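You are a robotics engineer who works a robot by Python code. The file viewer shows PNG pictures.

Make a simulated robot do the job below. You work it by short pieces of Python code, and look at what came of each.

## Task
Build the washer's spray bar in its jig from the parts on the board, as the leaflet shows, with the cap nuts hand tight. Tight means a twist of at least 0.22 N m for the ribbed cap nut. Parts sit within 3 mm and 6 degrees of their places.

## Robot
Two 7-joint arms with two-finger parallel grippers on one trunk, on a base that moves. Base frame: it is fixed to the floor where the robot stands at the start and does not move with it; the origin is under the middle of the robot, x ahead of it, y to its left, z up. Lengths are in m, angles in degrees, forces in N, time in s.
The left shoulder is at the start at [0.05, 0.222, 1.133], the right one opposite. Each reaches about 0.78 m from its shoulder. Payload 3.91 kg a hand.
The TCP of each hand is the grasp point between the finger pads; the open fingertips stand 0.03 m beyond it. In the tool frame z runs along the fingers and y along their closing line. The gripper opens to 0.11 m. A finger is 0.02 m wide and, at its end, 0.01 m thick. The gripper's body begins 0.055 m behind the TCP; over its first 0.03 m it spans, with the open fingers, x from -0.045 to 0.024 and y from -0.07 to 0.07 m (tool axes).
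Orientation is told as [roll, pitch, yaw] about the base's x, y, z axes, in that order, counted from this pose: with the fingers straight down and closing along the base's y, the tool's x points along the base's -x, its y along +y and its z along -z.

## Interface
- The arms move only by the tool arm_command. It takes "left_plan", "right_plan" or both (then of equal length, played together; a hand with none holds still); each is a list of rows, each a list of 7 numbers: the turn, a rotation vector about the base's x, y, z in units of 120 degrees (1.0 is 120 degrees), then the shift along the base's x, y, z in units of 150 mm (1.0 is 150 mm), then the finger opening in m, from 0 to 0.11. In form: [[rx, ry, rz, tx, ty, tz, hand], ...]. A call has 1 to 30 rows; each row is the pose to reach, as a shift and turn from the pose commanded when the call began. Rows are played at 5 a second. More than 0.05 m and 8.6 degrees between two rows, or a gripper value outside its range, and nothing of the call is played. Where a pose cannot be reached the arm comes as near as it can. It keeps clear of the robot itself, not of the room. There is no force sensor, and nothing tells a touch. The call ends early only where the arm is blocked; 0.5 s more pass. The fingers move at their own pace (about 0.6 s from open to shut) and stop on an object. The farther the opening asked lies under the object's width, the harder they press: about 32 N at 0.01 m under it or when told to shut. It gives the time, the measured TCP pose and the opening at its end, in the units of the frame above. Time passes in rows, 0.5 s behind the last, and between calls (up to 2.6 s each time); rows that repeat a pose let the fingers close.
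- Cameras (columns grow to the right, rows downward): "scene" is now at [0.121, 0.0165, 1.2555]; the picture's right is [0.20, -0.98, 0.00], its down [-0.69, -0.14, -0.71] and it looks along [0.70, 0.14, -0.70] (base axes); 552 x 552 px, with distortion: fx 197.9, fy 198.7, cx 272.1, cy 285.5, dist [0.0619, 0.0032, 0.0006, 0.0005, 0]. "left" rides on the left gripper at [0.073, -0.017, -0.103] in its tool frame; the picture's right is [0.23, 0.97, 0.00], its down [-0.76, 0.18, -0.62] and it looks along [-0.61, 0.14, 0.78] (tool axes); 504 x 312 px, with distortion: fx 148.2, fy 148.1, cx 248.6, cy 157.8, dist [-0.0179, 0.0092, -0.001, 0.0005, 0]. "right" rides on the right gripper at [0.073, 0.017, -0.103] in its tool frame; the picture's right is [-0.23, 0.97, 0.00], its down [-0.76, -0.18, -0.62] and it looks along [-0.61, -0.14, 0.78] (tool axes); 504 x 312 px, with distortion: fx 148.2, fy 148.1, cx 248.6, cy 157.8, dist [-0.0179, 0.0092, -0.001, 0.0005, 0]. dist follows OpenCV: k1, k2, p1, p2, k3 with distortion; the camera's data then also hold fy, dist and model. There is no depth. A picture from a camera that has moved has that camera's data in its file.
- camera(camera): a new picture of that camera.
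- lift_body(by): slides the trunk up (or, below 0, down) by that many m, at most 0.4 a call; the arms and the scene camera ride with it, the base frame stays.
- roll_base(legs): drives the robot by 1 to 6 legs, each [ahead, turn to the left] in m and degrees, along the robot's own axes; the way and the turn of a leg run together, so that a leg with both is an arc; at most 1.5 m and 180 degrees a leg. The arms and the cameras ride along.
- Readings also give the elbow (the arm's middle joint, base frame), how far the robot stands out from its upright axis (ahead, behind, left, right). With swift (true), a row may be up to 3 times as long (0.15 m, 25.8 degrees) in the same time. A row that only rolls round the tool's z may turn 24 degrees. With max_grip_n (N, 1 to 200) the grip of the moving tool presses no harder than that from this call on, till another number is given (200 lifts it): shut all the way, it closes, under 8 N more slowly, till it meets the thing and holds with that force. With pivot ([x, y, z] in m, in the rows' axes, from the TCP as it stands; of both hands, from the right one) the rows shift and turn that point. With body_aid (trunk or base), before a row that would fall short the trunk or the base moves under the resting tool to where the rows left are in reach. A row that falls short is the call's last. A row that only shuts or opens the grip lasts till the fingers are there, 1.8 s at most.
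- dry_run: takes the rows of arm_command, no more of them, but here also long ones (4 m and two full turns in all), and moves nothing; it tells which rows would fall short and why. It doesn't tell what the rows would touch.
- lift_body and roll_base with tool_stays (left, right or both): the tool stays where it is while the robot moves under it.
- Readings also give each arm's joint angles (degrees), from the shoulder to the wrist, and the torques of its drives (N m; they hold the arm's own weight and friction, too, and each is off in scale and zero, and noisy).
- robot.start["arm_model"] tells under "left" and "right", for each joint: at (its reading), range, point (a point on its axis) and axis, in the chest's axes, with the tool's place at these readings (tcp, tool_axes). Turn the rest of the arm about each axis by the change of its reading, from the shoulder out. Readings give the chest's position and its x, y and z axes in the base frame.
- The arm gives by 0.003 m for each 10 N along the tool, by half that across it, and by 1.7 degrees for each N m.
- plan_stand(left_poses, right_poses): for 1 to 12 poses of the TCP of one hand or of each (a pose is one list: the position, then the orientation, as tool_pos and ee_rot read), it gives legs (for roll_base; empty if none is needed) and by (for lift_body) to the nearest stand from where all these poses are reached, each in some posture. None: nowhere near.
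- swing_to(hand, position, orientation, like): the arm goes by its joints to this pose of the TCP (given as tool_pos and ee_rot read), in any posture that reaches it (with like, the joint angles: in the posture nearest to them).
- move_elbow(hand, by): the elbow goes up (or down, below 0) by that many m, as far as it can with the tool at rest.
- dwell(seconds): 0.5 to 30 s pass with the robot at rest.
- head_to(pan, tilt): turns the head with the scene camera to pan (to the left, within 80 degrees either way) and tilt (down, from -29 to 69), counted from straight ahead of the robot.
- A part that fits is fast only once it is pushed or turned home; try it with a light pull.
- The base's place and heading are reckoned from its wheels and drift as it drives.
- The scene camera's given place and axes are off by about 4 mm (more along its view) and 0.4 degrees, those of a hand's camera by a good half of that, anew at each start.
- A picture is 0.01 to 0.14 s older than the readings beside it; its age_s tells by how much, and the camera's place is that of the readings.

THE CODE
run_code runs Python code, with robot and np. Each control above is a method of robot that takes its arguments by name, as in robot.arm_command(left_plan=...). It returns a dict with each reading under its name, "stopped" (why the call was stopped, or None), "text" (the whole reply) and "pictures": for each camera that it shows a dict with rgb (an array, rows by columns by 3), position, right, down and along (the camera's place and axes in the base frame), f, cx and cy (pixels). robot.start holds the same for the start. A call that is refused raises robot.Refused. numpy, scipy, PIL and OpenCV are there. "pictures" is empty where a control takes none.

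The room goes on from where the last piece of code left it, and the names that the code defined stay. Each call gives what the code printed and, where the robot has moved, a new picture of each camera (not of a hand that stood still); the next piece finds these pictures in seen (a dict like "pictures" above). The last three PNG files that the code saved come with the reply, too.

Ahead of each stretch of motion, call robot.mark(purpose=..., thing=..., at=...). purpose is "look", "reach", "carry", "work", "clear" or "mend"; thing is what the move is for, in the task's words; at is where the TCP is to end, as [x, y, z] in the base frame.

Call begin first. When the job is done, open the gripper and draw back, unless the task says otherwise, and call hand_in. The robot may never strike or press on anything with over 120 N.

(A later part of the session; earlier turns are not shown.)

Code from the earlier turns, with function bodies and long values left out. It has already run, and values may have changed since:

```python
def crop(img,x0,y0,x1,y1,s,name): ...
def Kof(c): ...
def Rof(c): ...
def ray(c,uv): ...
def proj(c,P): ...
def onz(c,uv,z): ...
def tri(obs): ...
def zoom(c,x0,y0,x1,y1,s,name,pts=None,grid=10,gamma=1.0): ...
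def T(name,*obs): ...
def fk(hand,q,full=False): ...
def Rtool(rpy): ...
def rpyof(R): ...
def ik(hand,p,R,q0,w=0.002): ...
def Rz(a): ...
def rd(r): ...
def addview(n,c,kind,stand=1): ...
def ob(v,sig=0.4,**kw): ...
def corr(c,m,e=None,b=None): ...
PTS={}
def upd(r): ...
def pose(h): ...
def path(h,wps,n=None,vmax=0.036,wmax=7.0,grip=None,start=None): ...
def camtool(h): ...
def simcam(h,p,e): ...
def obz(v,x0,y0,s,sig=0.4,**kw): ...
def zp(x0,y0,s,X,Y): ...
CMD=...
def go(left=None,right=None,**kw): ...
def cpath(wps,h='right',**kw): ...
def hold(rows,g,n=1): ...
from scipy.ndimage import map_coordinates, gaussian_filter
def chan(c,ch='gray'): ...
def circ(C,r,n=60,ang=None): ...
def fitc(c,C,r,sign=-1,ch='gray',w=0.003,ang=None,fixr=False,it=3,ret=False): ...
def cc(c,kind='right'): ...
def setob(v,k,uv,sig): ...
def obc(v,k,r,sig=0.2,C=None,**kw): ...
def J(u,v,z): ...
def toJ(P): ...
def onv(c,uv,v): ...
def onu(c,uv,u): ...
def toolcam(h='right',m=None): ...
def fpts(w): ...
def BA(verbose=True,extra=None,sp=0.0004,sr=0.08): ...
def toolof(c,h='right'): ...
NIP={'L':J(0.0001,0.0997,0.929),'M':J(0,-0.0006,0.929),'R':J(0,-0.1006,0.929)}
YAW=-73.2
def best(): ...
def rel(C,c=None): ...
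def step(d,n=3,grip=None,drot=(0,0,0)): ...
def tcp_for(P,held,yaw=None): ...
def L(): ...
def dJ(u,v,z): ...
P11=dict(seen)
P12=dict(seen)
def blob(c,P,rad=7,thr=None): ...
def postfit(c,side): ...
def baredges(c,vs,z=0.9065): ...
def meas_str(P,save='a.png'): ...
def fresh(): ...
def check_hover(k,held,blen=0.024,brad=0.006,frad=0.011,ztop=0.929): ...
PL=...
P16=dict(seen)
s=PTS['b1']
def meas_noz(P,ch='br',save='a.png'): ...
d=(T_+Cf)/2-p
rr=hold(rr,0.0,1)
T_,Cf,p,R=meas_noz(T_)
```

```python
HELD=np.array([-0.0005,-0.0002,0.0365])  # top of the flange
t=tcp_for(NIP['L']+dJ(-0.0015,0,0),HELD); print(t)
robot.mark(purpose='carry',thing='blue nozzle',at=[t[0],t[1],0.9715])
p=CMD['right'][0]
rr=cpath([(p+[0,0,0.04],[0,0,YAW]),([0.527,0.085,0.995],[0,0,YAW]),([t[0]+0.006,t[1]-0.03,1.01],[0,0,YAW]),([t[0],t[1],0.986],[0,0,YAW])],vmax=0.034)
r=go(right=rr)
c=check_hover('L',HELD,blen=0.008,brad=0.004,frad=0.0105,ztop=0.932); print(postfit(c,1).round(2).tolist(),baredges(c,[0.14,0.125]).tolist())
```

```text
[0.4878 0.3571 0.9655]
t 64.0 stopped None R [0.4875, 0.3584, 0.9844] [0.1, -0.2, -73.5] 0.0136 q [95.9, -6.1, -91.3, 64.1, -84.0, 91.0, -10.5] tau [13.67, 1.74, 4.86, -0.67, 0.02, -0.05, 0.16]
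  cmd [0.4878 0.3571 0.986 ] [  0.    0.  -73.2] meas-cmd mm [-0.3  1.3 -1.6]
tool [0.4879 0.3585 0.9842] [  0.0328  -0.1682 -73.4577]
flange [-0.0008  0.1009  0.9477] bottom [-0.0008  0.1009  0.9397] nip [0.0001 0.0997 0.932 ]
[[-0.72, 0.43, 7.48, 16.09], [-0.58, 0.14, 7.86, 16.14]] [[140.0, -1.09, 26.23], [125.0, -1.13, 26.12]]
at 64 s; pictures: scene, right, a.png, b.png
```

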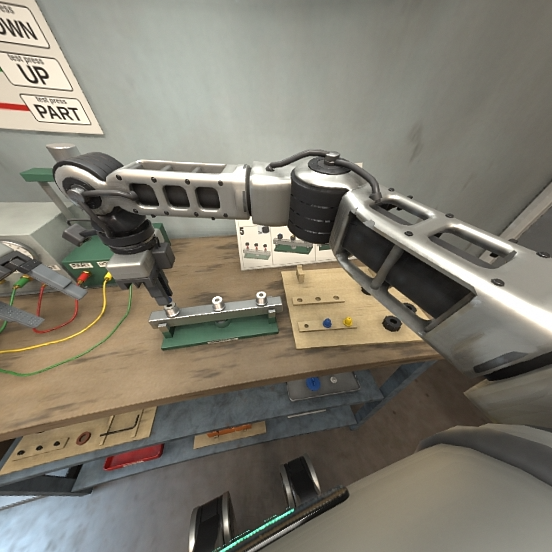

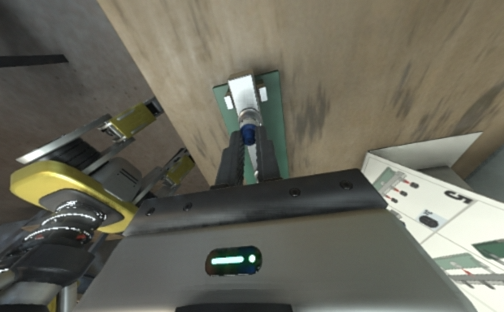

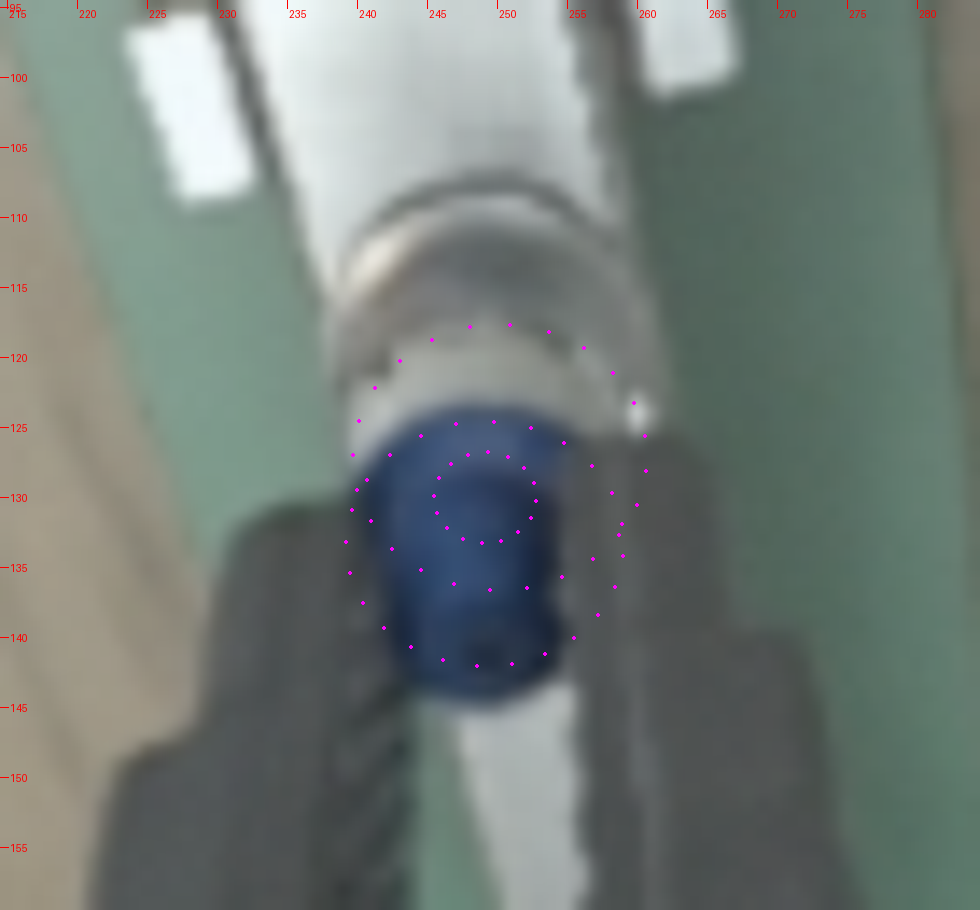

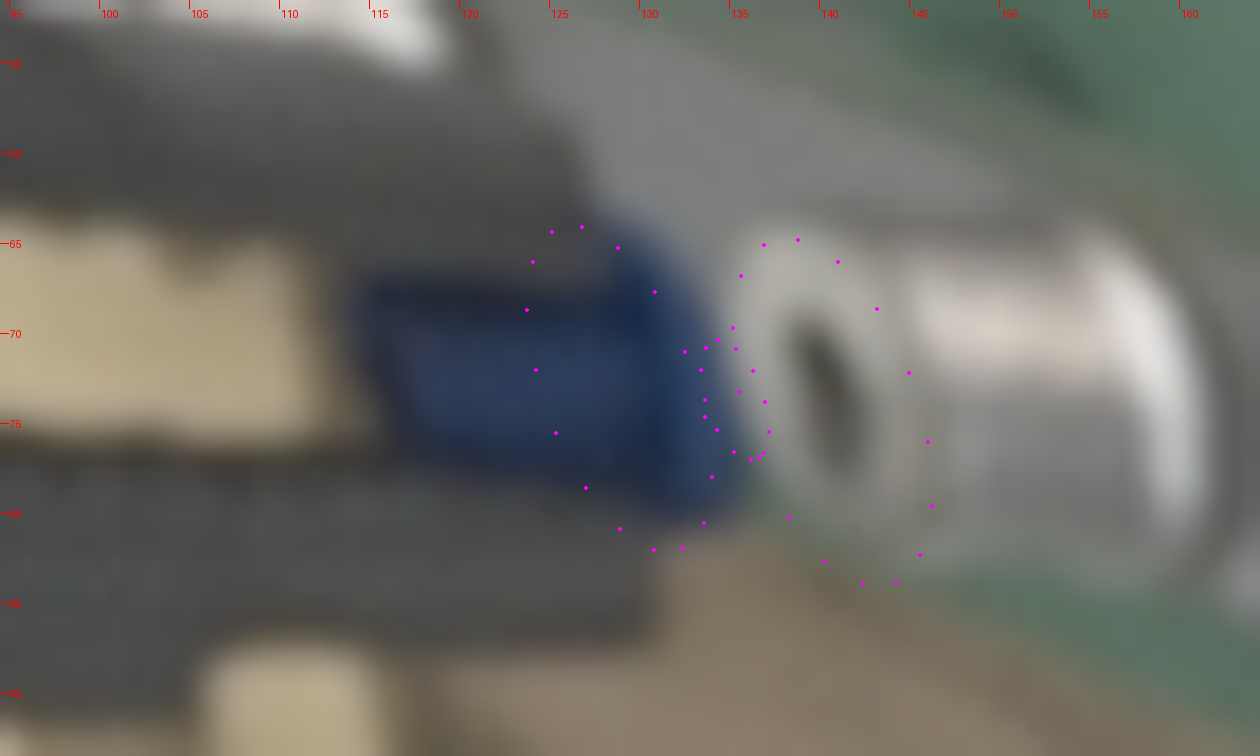

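```python
zoom(seen['scene'],290,305,365,340,16,'c.png')
p=CMD['right'][0]
rr=cpath([(p+dJ(0,-0.001,-0.004),[0,0,YAW]),(p+dJ(0,-0.001,-0.0138),[0,0,YAW])],n=5)
r=go(right=rr)
c=check_hover('L',HELD,blen=0.003,brad=0.0105,frad=0.0105,ztop=0.932); print(postfit(c,1).round(2).tolist())
```

```text
t 65.2 stopped None R [0.4904, 0.3576, 0.9717] [0.1, 0.0, -73.5] 0.0136 q [94.6, -5.6, -92.1, 64.9, -84.9, 89.7, -10.2] tau [13.5, 0.92, 5.11, -0.33, 0.08, 0.0, 0.11]
  cmd [0.4881 0.3561 0.9722] [  0.    0.  -73.2] meas-cmd mm [ 2.3  1.5 -0.5]
tool [0.49   0.3569 0.9716] [  0.0642  -0.0077 -73.4739]
flange [0.0007 0.0989 0.9351] bottom [0.0007 0.0989 0.9321] nip [0.0001 0.0997 0.932 ]
[[0.07, -0.38, 7.69, 15.97], [0.32, -0.59, 7.96, 15.87]]
at 65 s; pictures: scene, right, c.png, a.png, b.png
```

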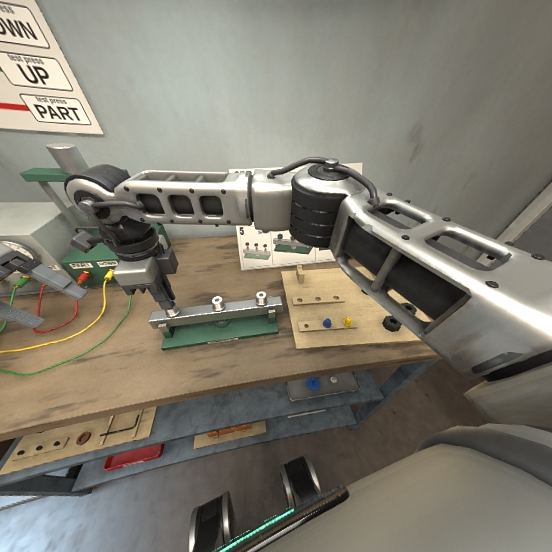

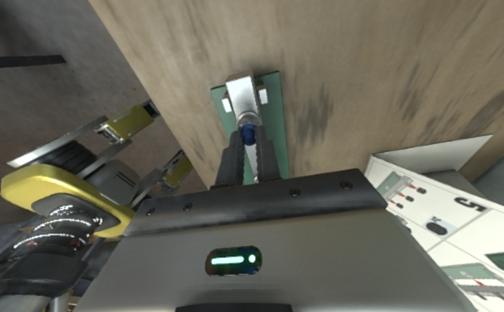

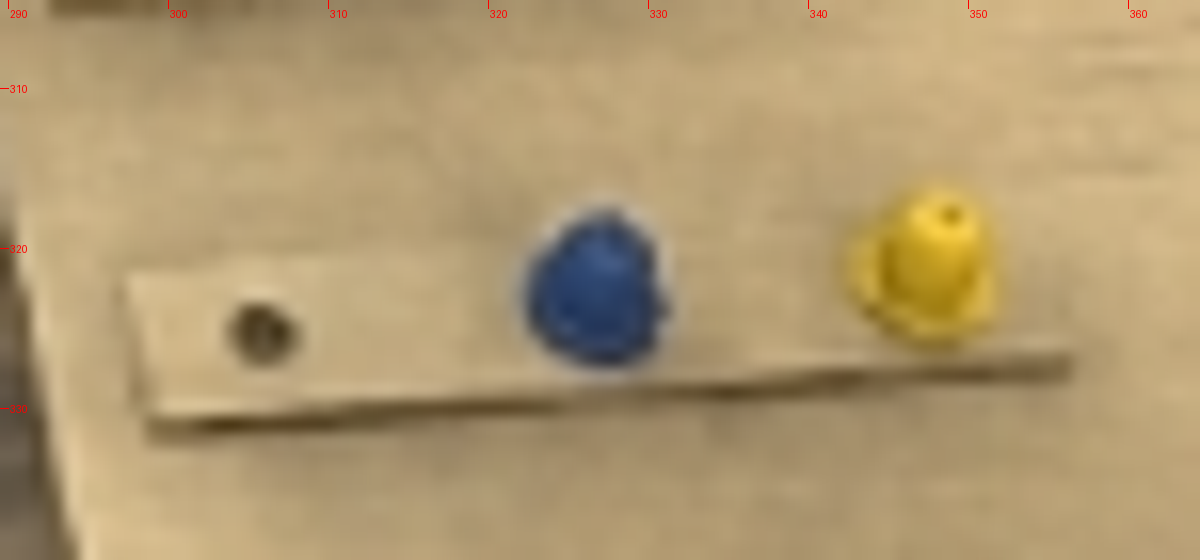

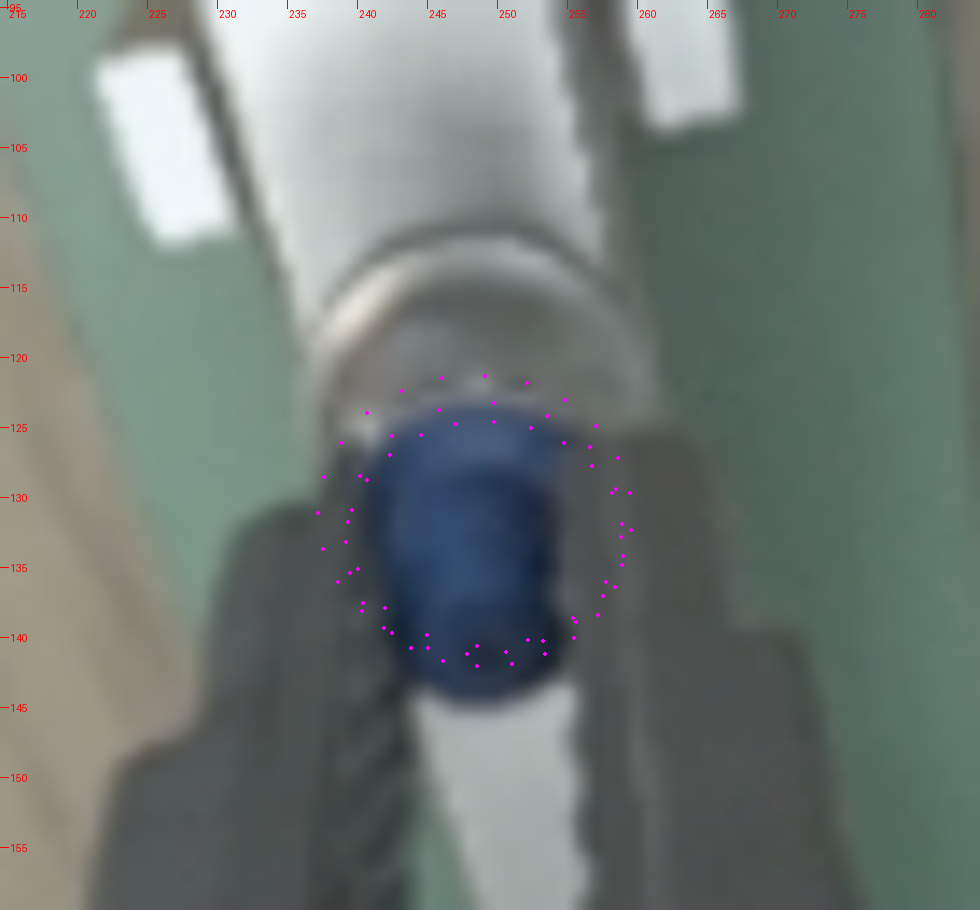

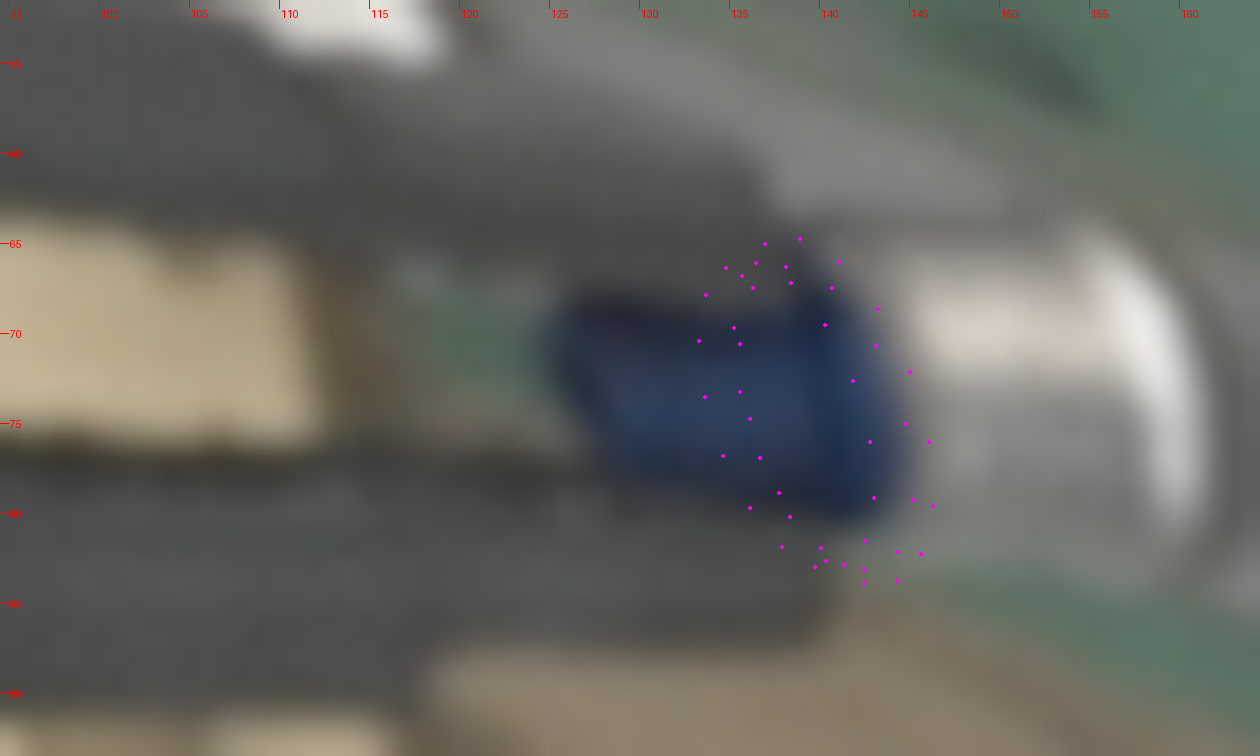

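```python
p=CMD['right'][0]
robot.mark(purpose='clear',thing='blue nozzle',at=[p[0],p[1],1.0])
r=go(right=[[0,0,0,0,0,0,0.030]])
s=PTS['ytip']
robot.mark(purpose='reach',thing='yellow nozzle',at=[s[0],s[1],0.889])
rr=cpath([(p+[0,0,0.026],[0,0,YAW]),([0.505,0.28,1.008],[0,0,YAW]),([0.548,0.02,0.985],[0,0,YAW]),([s[0],s[1],0.935],[0,0,YAW]),([s[0],s[1],0.909],[0,0,YAW])],grip=0.032,vmax=0.036)
r=go(right=rr); PL=L(); zoom(PL,50,20,210,120,8,'b.png')
T_,Cf,p,R=meas_noz(PTS['ytip'],ch='yb')
```

```text
t 65.8 stopped None R [0.4902, 0.3576, 0.9716] [0.1, 0.0, -73.5] 0.0303 q [94.6, -5.6, -92.1, 64.9, -84.9, 89.7, -10.2] tau [13.36, 1.29, 4.89, -0.66, 0.13, 0.03, 0.07]
  cmd [0.4881 0.3561 0.9722] [  0.    0.  -73.2] meas-cmd mm [ 2.1  1.5 -0.6]
t 69.9 stopped None R [0.5552, -0.0508, 0.9093] [0.0, 0.0, -73.3] 0.0319 q [85.7, 76.5, -94.2, 125.2, -95.6, 83.8, -31.7] tau [6.75, 0.87, 4.86, 0.18, 0.02, -0.06, 0.23]
  cmd [ 0.5557 -0.0499  0.909 ] [  0.    0.  -73.2] meas-cmd mm [-0.5 -0.9  0.3]
tool [ 0.5539 -0.0507  0.9095] [ -0.0935  -0.083  -73.274 ]
tip [ 0.5547 -0.0521  0.8687] rel [-0.0015  0.0004  0.0408]
flange [ 0.5547 -0.0521  0.8512] 0.0105 0.05081966694088352 rel [-0.0015  0.0004  0.0583]
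at 70 s; pictures: scene, right, b.png, a.png
```

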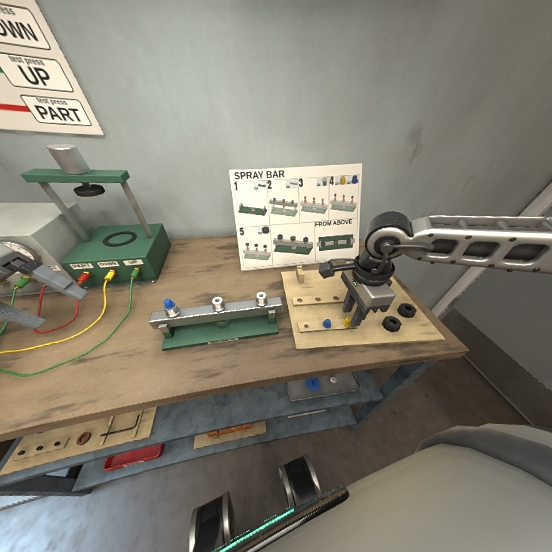

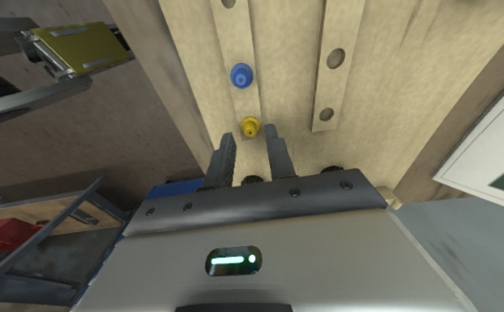

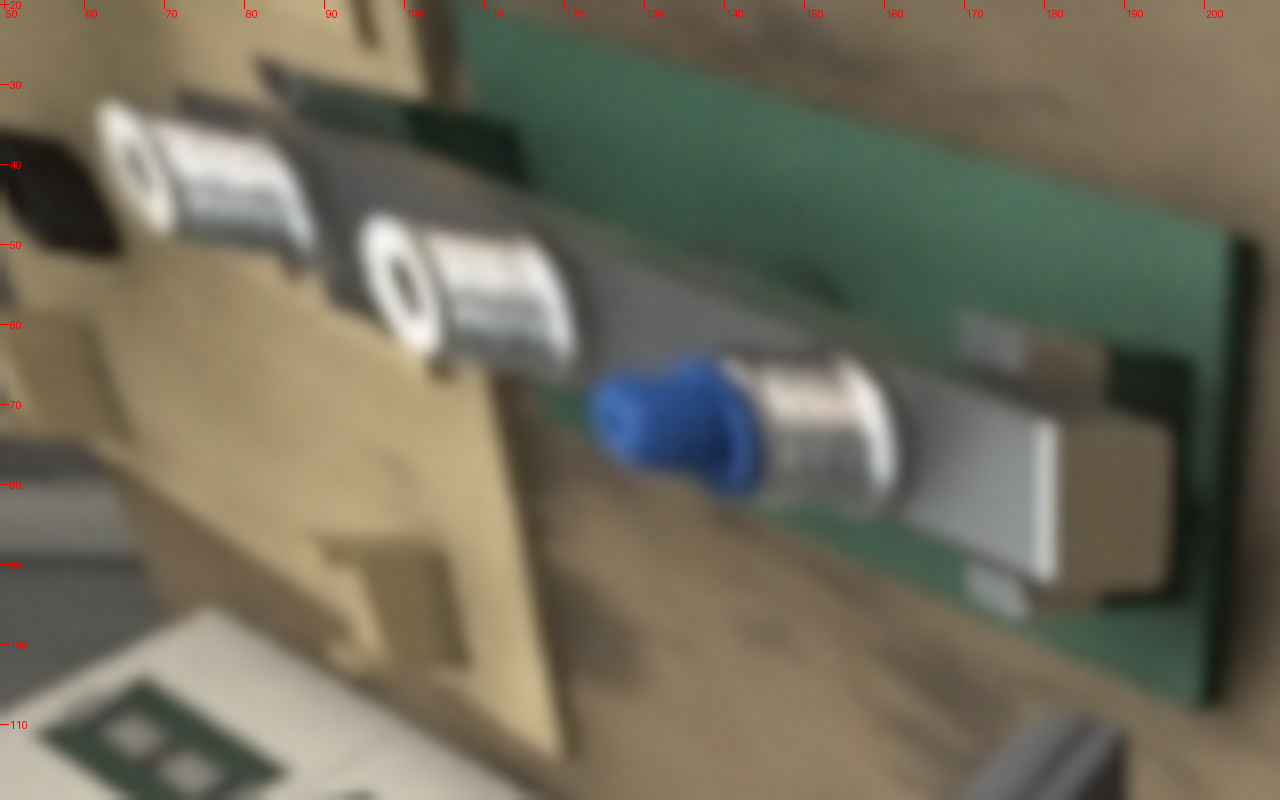

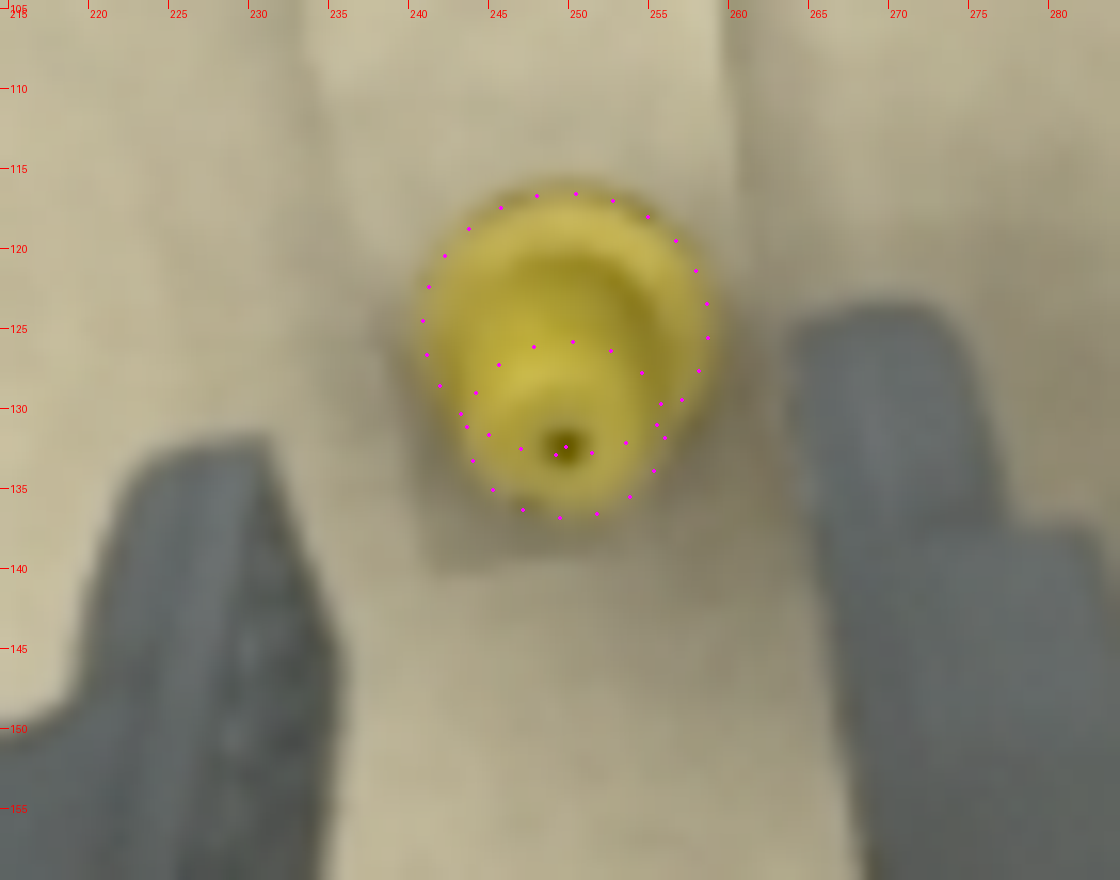

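```python
d=(T_+Cf)/2-p; rr=hold(step([d[0],d[1],0.8898-p[2]],n=3,grip=0.027),0.027,1); rr=hold(rr,0.0,1)
r=go(right=rr,max_grip_n=7)
T_,Cf,p,R=meas_noz(np.r_[Cf[:2],0.8687],ch='yb')
```

```text
t 71.9 stopped None R [0.5575, -0.0522, 0.8895] [0.3, -0.1, -73.5] 0.014 q [83.1, 76.2, -95.5, 124.4, -98.6, 80.8, -31.7] tau [7.18, 1.89, 5.16, 0.46, 0.06, -0.04, 0.12]
  cmd [ 0.5564 -0.0513  0.8893] [  0.    0.  -73.2] meas-cmd mm [ 1.1 -0.9  0.2]
tool [ 0.557  -0.0512  0.8887] [  0.2981  -0.0502 -73.3987]
tip [ 0.5566 -0.0507  0.8687] rel [ 0.0006 -0.0003  0.02  ]
flange [ 0.5566 -0.051   0.8512] 0.0105 0.059042209279343456 rel [ 0.0004 -0.0005  0.0375]
at 72 s; pictures: scene, right, a.png
```

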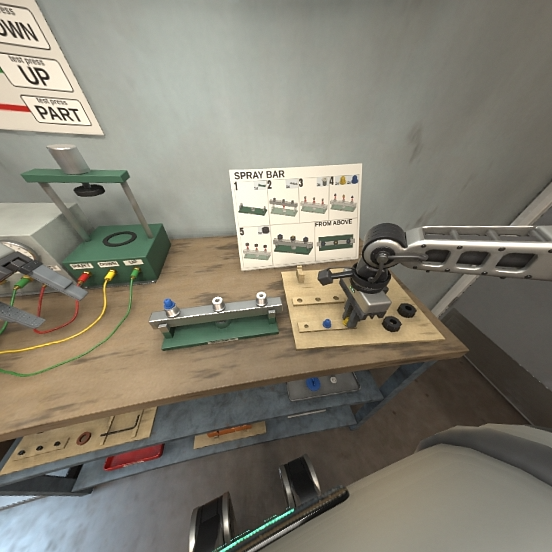

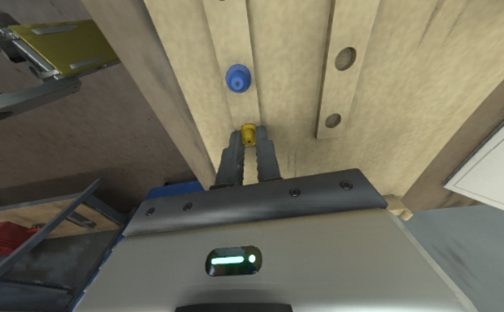

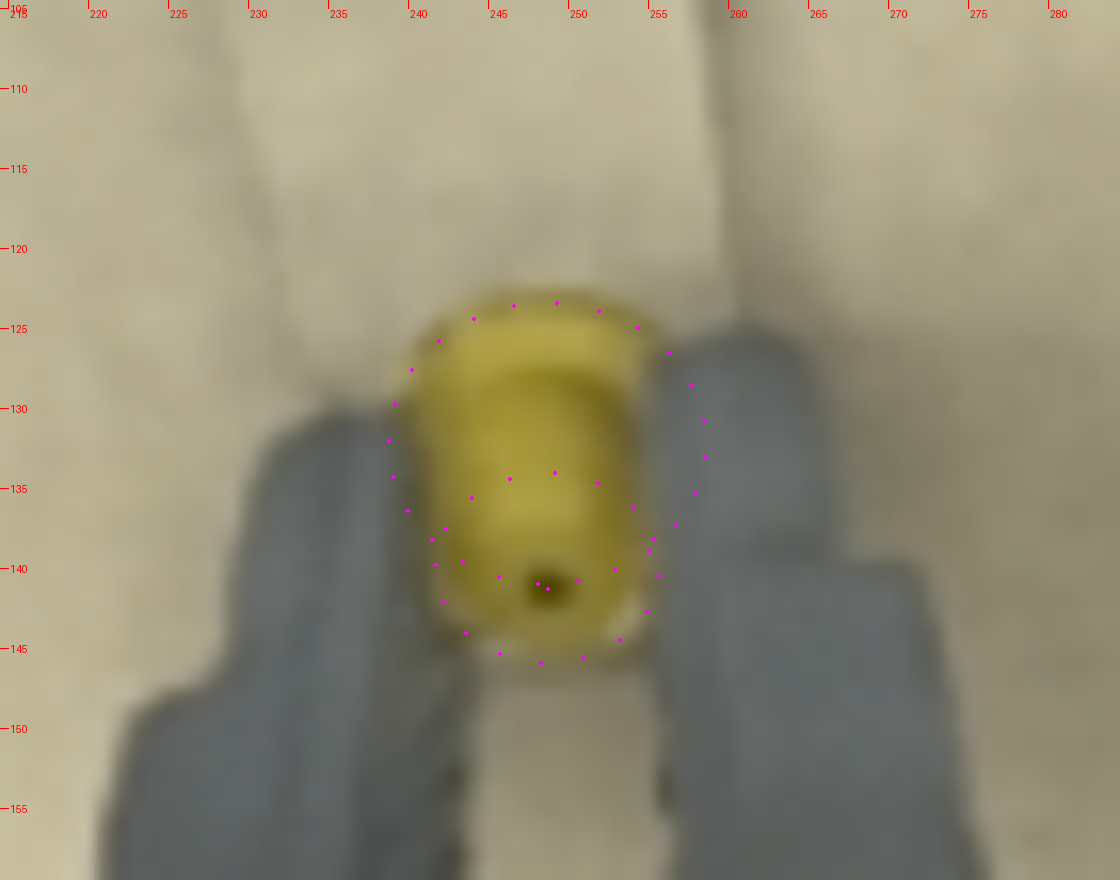

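```python
HELD=np.array([0.0003,-0.0003,0.0352])
t=tcp_for(NIP['M']+dJ(-0.0012,0,0),HELD); print(t)
robot.mark(purpose='carry',thing='yellow nozzle',at=[t[0],t[1],0.970])
p=CMD['right'][0]
rr=cpath([(p+[0,0,0.04],[0,0,YAW]),([0.548,0.04,0.995],[0,0,YAW]),([t[0]+0.005,t[1]-0.03,1.008],[0,0,YAW]),([t[0],t[1],0.984],[0,0,YAW])],vmax=0.034)
r=go(right=rr)
c=check_hover('M',HELD,blen=0.008,brad=0.004,frad=0.0105,ztop=0.932); print(baredges(c,[0.07,0.055,0.04,0.03]).tolist())
C,rad,rms=fitc(c,NIP['L']+[0,0,0.005],0.0105,ch='br',w=0.003); print(toJ(C),rad,rms)
C,rad,rms=fitc(c,J(-0.001,-0.0005,0.931),0.011,ang=(45,170),fixr=True,w=0.002); print(toJ(C),rad,rms)
```

```text
[0.5173 0.2604 0.9642]
t 75.5 stopped None R [0.5187, 0.2623, 0.984] [0.3, -0.2, -73.5] 0.014 q [95.9, 14.4, -91.1, 87.9, -84.6, 90.7, -7.2] tau [13.05, 0.82, 5.58, -0.57, 0.04, -0.04, 0.09]
  cmd [0.5173 0.2604 0.984 ] [  0.    0.  -73.2] meas-cmd mm [1.4 1.9 0. ]
tool [0.5179 0.2612 0.9855] [  0.1934  -0.1406 -73.4394]
flange [-0.0002 -0.      0.9503] bottom [-0.0002 -0.0001  0.9423] nip [ 0.     -0.0006  0.932 ]
[[70.0, -1.3, 26.2], [55.0, -1.31, 26.18], [40.0, -1.38, 26.08], [30.0, -1.29, 26.11]]
[-0.0007  0.0989  0.934 ] 0.010788748302014798 0.055021405230972625
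[ 0.0008 -0.0003  0.931 ] 0.011 0.13573623051807227
at 76 s; pictures: scene, right, a.png, b.png
```

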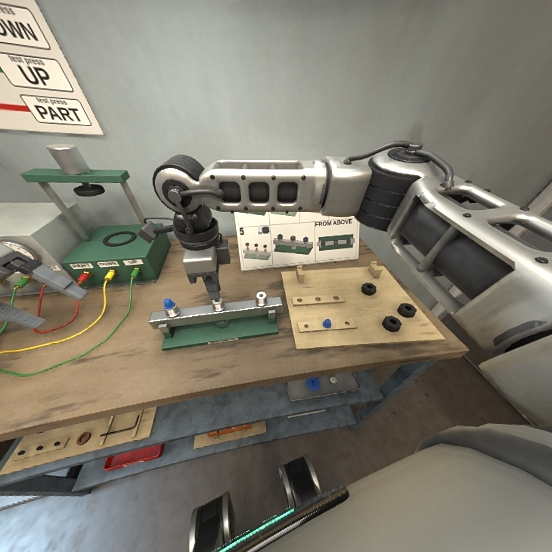

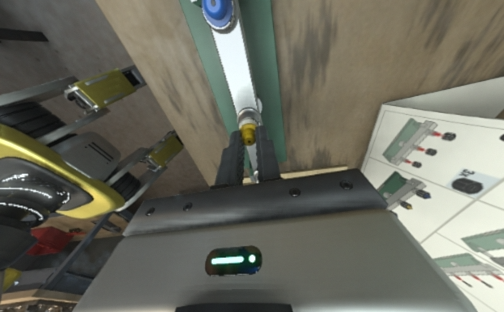

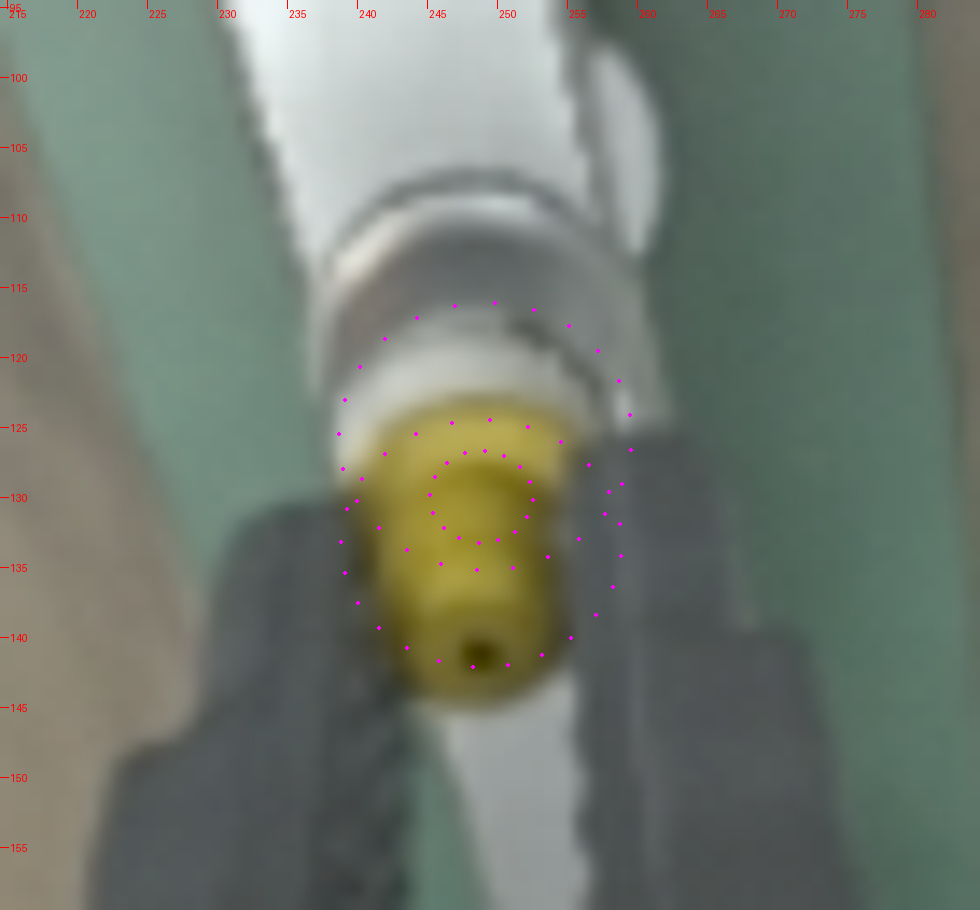

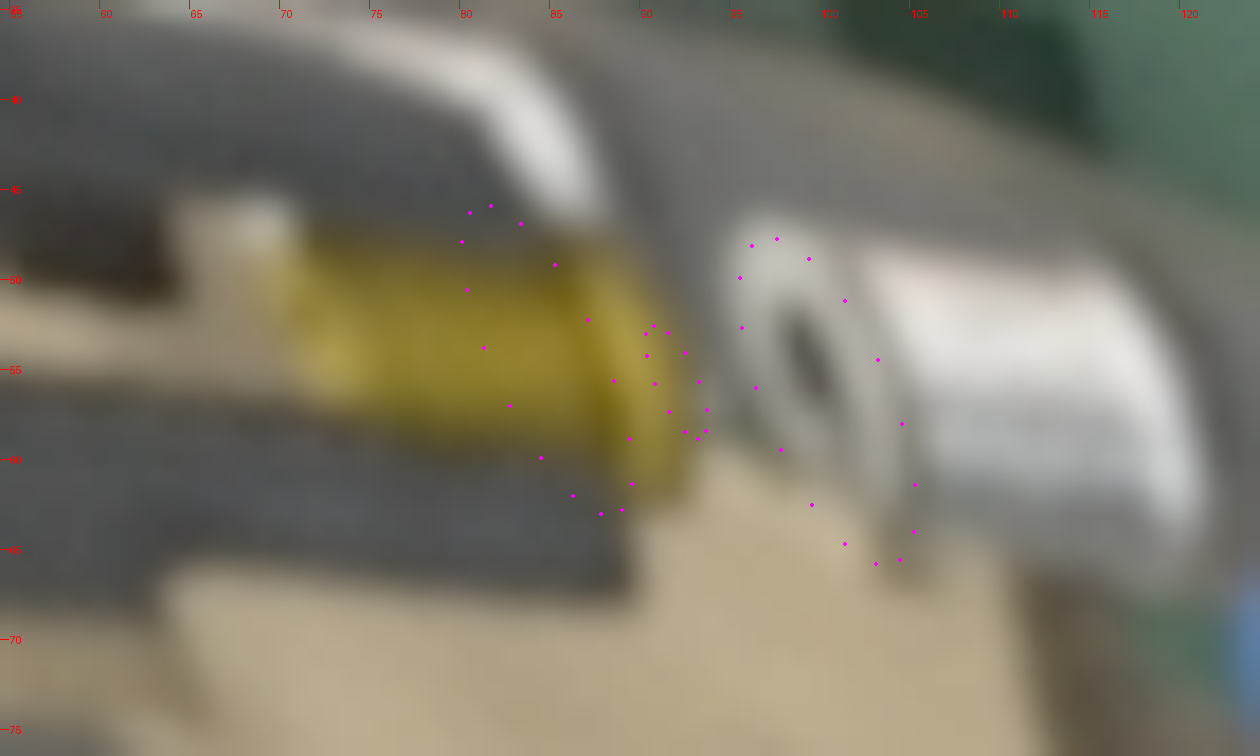

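```python
p=CMD['right'][0]
rr=cpath([(p+dJ(-0.0015,-0.0007,-0.004),[0,0,YAW]),(p+dJ(-0.0015,-0.0007,-0.0145),[0,0,YAW])],n=5)
r=go(right=rr)
c=check_hover('M',HELD,blen=0.003,brad=0.0105,frad=0.0105,ztop=0.932); print(baredges(c,[0.07,0.055,0.04,0.03]).tolist())
```

```text
t 76.9 stopped None R [0.517, 0.2608, 0.9701] [0.3, -0.2, -73.5] 0.0141 q [94.5, 14.8, -92.0, 88.9, -85.9, 89.2, -6.6] tau [12.69, 0.39, 5.49, -0.37, 0.18, -0.06, 0.14]
  cmd [0.5161 0.2593 0.9695] [  0.    0.  -73.2] meas-cmd mm [0.9 1.5 0.6]
tool [0.517  0.2594 0.9698] [  0.3376  -0.0713 -73.4469]
flange [-0.0015 -0.0015  0.9346] bottom [-0.0015 -0.0015  0.9316] nip [ 0.     -0.0006  0.932 ]
[[70.0, -0.47, 26.07], [55.0, -0.49, 25.99], [40.0, -0.48, 26.03], [30.0, -0.52, 25.95]]
at 77 s; pictures: scene, right, a.png, b.png
```

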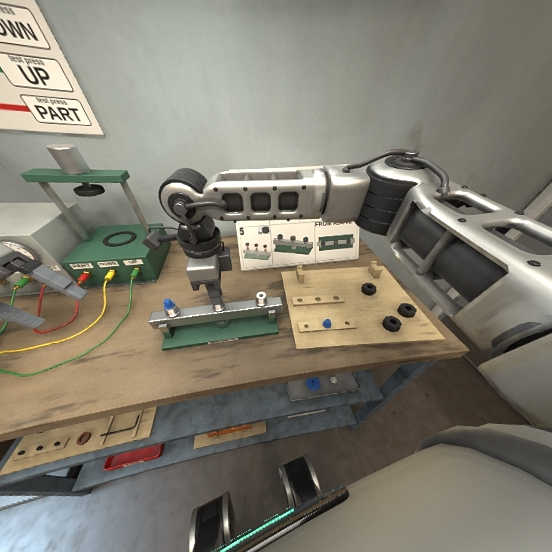

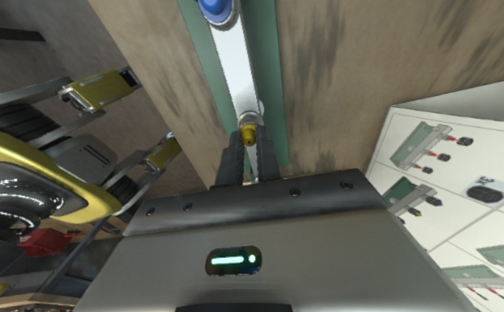

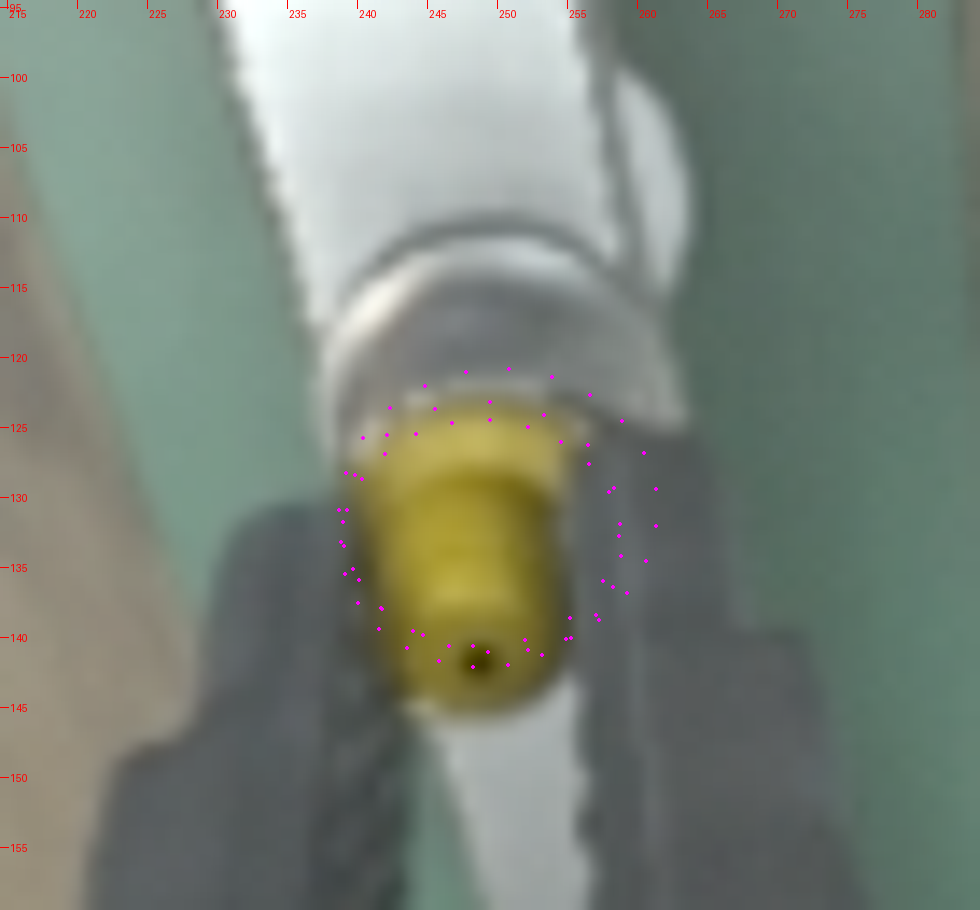

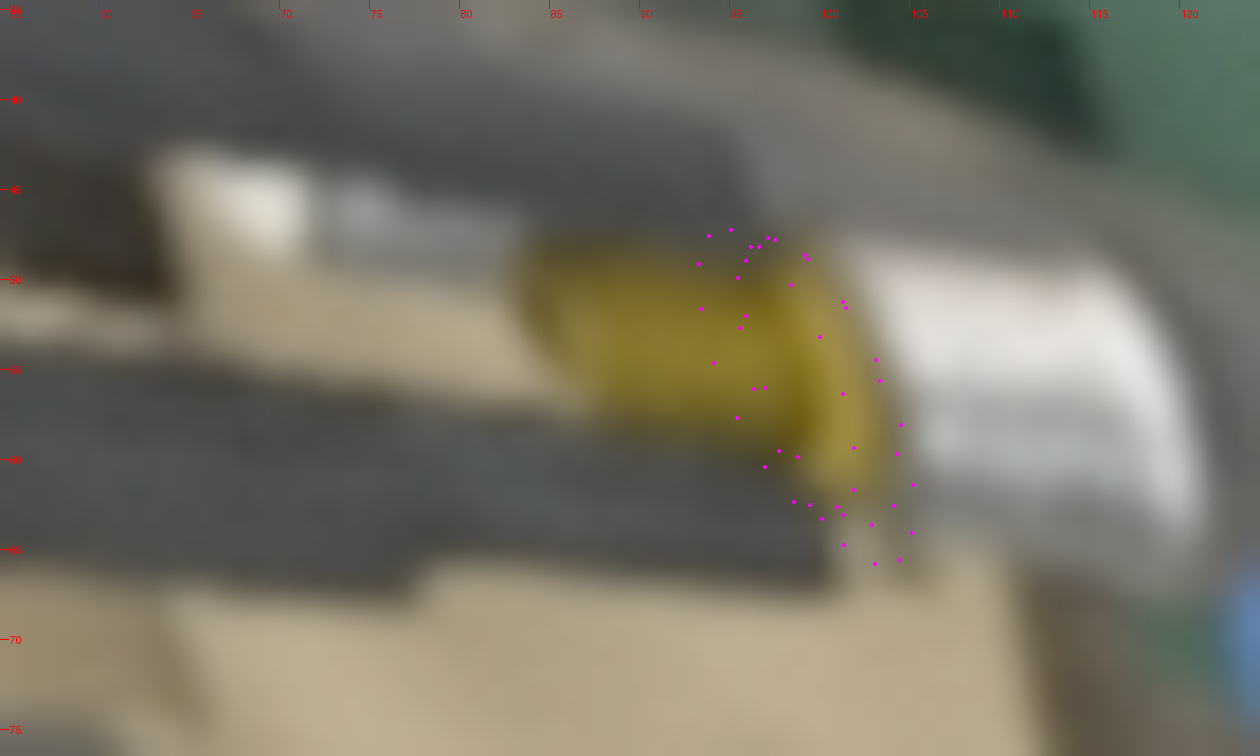

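```python
p=CMD['right'][0]
robot.mark(purpose='clear',thing='yellow nozzle',at=[p[0],p[1],1.0])
r=go(right=[[0,0,0,0,0,0,0.030]])
s=PTS['b2']+[0,-0.0008,0]
robot.mark(purpose='reach',thing='blue nozzle',at=[s[0],s[1],0.889])
rr=cpath([(p+[0,0,0.027],[0,0,YAW]),([0.525,0.20,1.004],[0,0,YAW]),([0.541,0.05,0.98],[0,0,YAW]),([s[0],s[1],0.935],[0,0,YAW]),([s[0],s[1],0.909],[0,0,YAW])],grip=0.032,vmax=0.036)
r=go(right=rr); PL=L(); zoom(PL,50,20,210,120,8,'b.png')
T_,Cf,p,R=meas_noz(PTS['b2'],ch='br')
```

```text
t 77.5 stopped None R [0.5167, 0.2607, 0.97] [0.3, -0.2, -73.5] 0.0299 q [94.5, 14.7, -92.0, 88.9, -85.9, 89.2, -6.6] tau [13.13, 1.03, 5.64, -0.36, 0.04, 0.0, 0.11]
  cmd [0.5161 0.2593 0.9695] [  0.    0.  -73.2] meas-cmd mm [0.6 1.4 0.5]
t 81.0 stopped None R [0.5459, -0.0008, 0.908] [-0.1, 0.0, -73.2] 0.0313 q [87.5, 66.3, -96.6, 124.5, -95.8, 83.4, -22.2] tau [8.4, 0.28, 5.18, -0.1, 0.16, 0.17, 0.12]
  cmd [0.5442 0.0001 0.909 ] [  0.    0.  -73.2] meas-cmd mm [ 1.7 -0.9 -1. ]
tool [0.5443 0.0017 0.9081] [  0.0289   0.0508 -73.3986]
tip [0.544  0.0009 0.8688] rel [-0.0007 -0.0006  0.0393]
flange [0.544  0.001  0.8513] 0.0105 0.04234333636729071 rel [-0.0007 -0.0005  0.0568]
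at 81 s; pictures: scene, right, b.png, a.png
```

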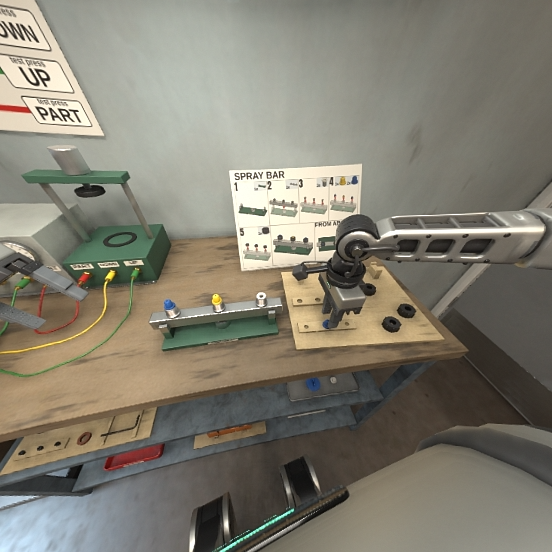

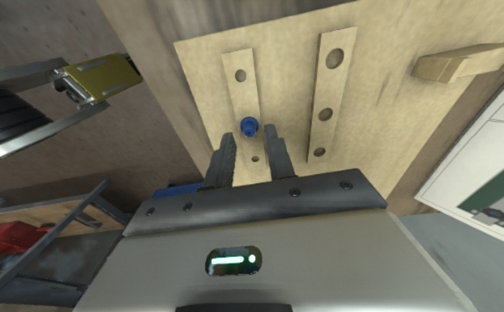

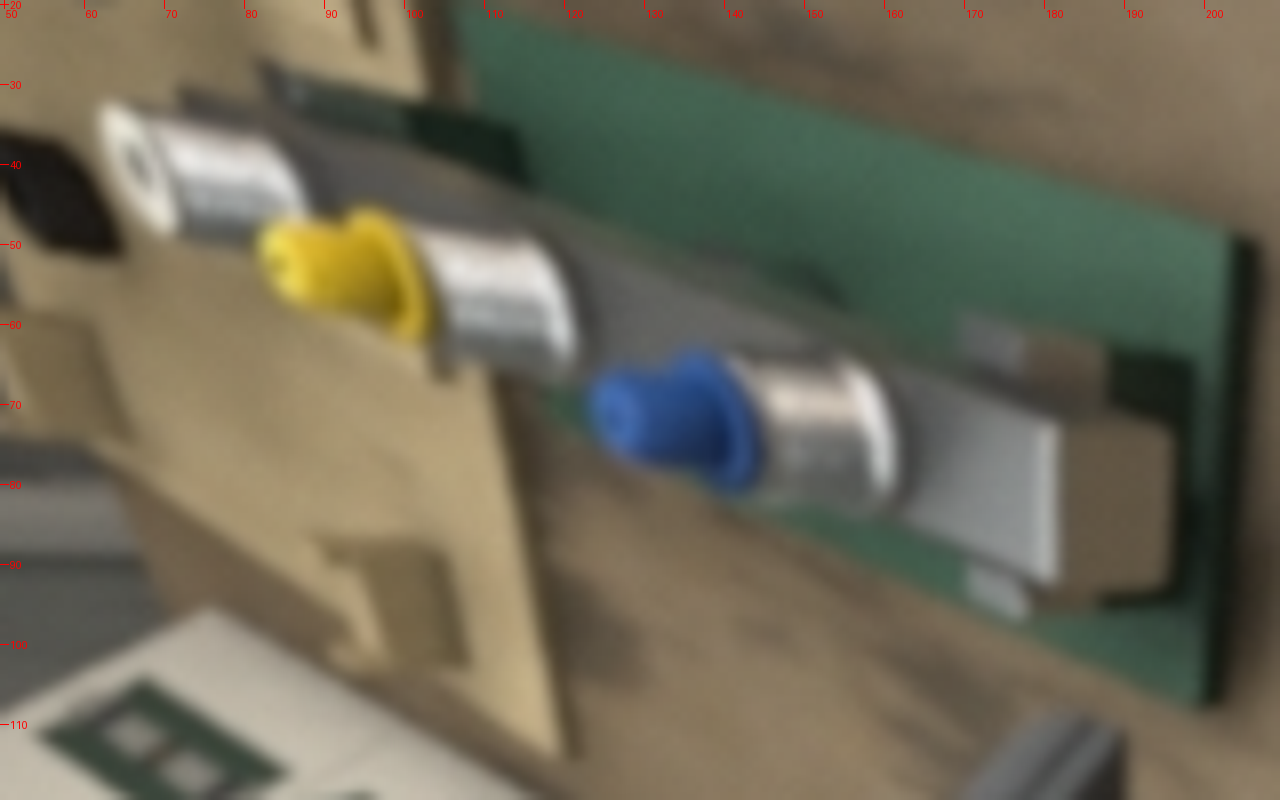

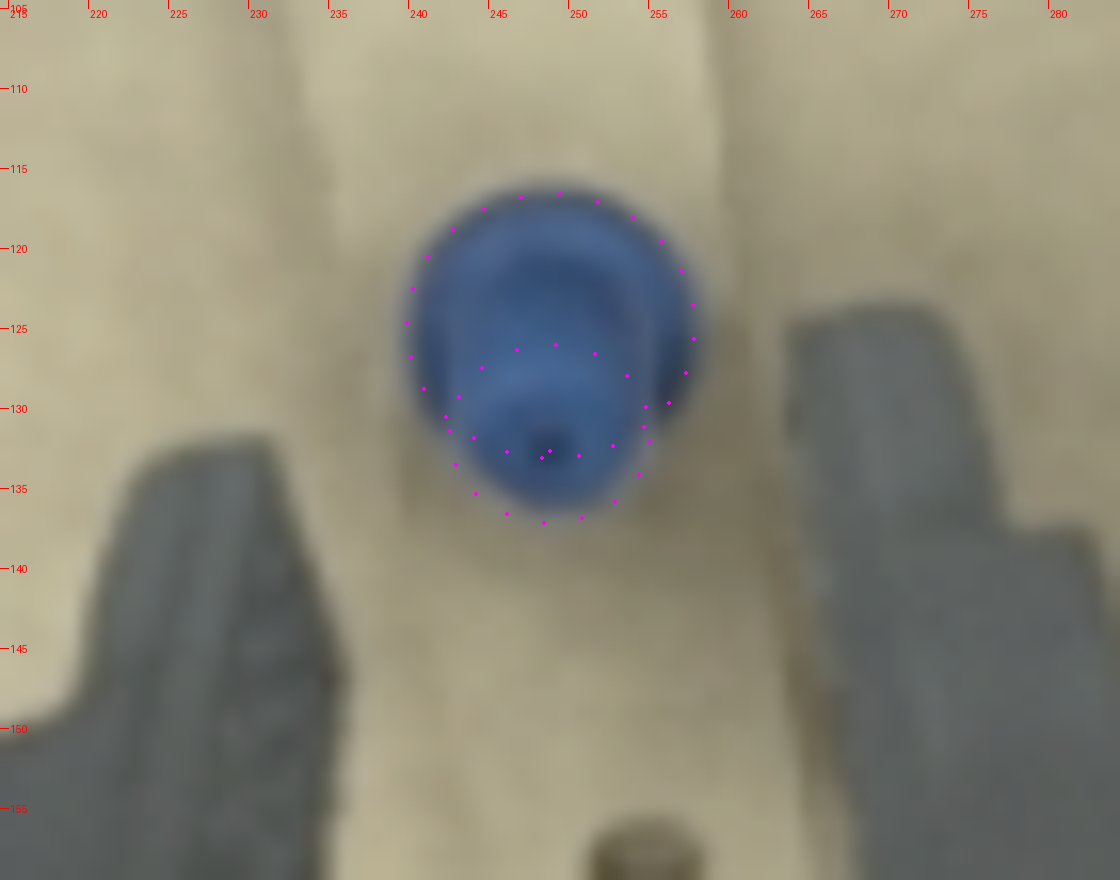

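```python
d=(T_+Cf)/2-p; rr=hold(step([d[0],d[1],0.8898-p[2]],n=3,grip=0.027),0.027,1); rr=hold(rr,0.0,1)
r=go(right=rr,max_grip_n=7)
T_,Cf,p,R=meas_noz(np.r_[Cf[:2],0.8688],ch='br')
```

```text
t 83.5 stopped None R [0.546, -0.0002, 0.8893] [-0.1, 0.0, -73.1] 0.0132 q [85.1, 66.0, -97.7, 123.8, -98.5, 81.0, -22.2] tau [8.41, 1.25, 5.32, 0.53, 0.09, 0.02, 0.13]
  cmd [ 0.5439 -0.0007  0.8907] [  0.    0.  -73.2] meas-cmd mm [ 2.1  0.5 -1.4]
tool [0.5435 0.     0.8893] [ -0.0327  -0.0277 -73.2674]
tip [ 0.5452 -0.0024  0.8688] rel [-0.0028  0.0009  0.0205]
flange [ 0.5433 -0.0002  0.8513] 0.0105 0.047697036127287984 rel [-0.0002 -0.0003  0.038 ]
at 84 s; pictures: scene, right, a.png
```

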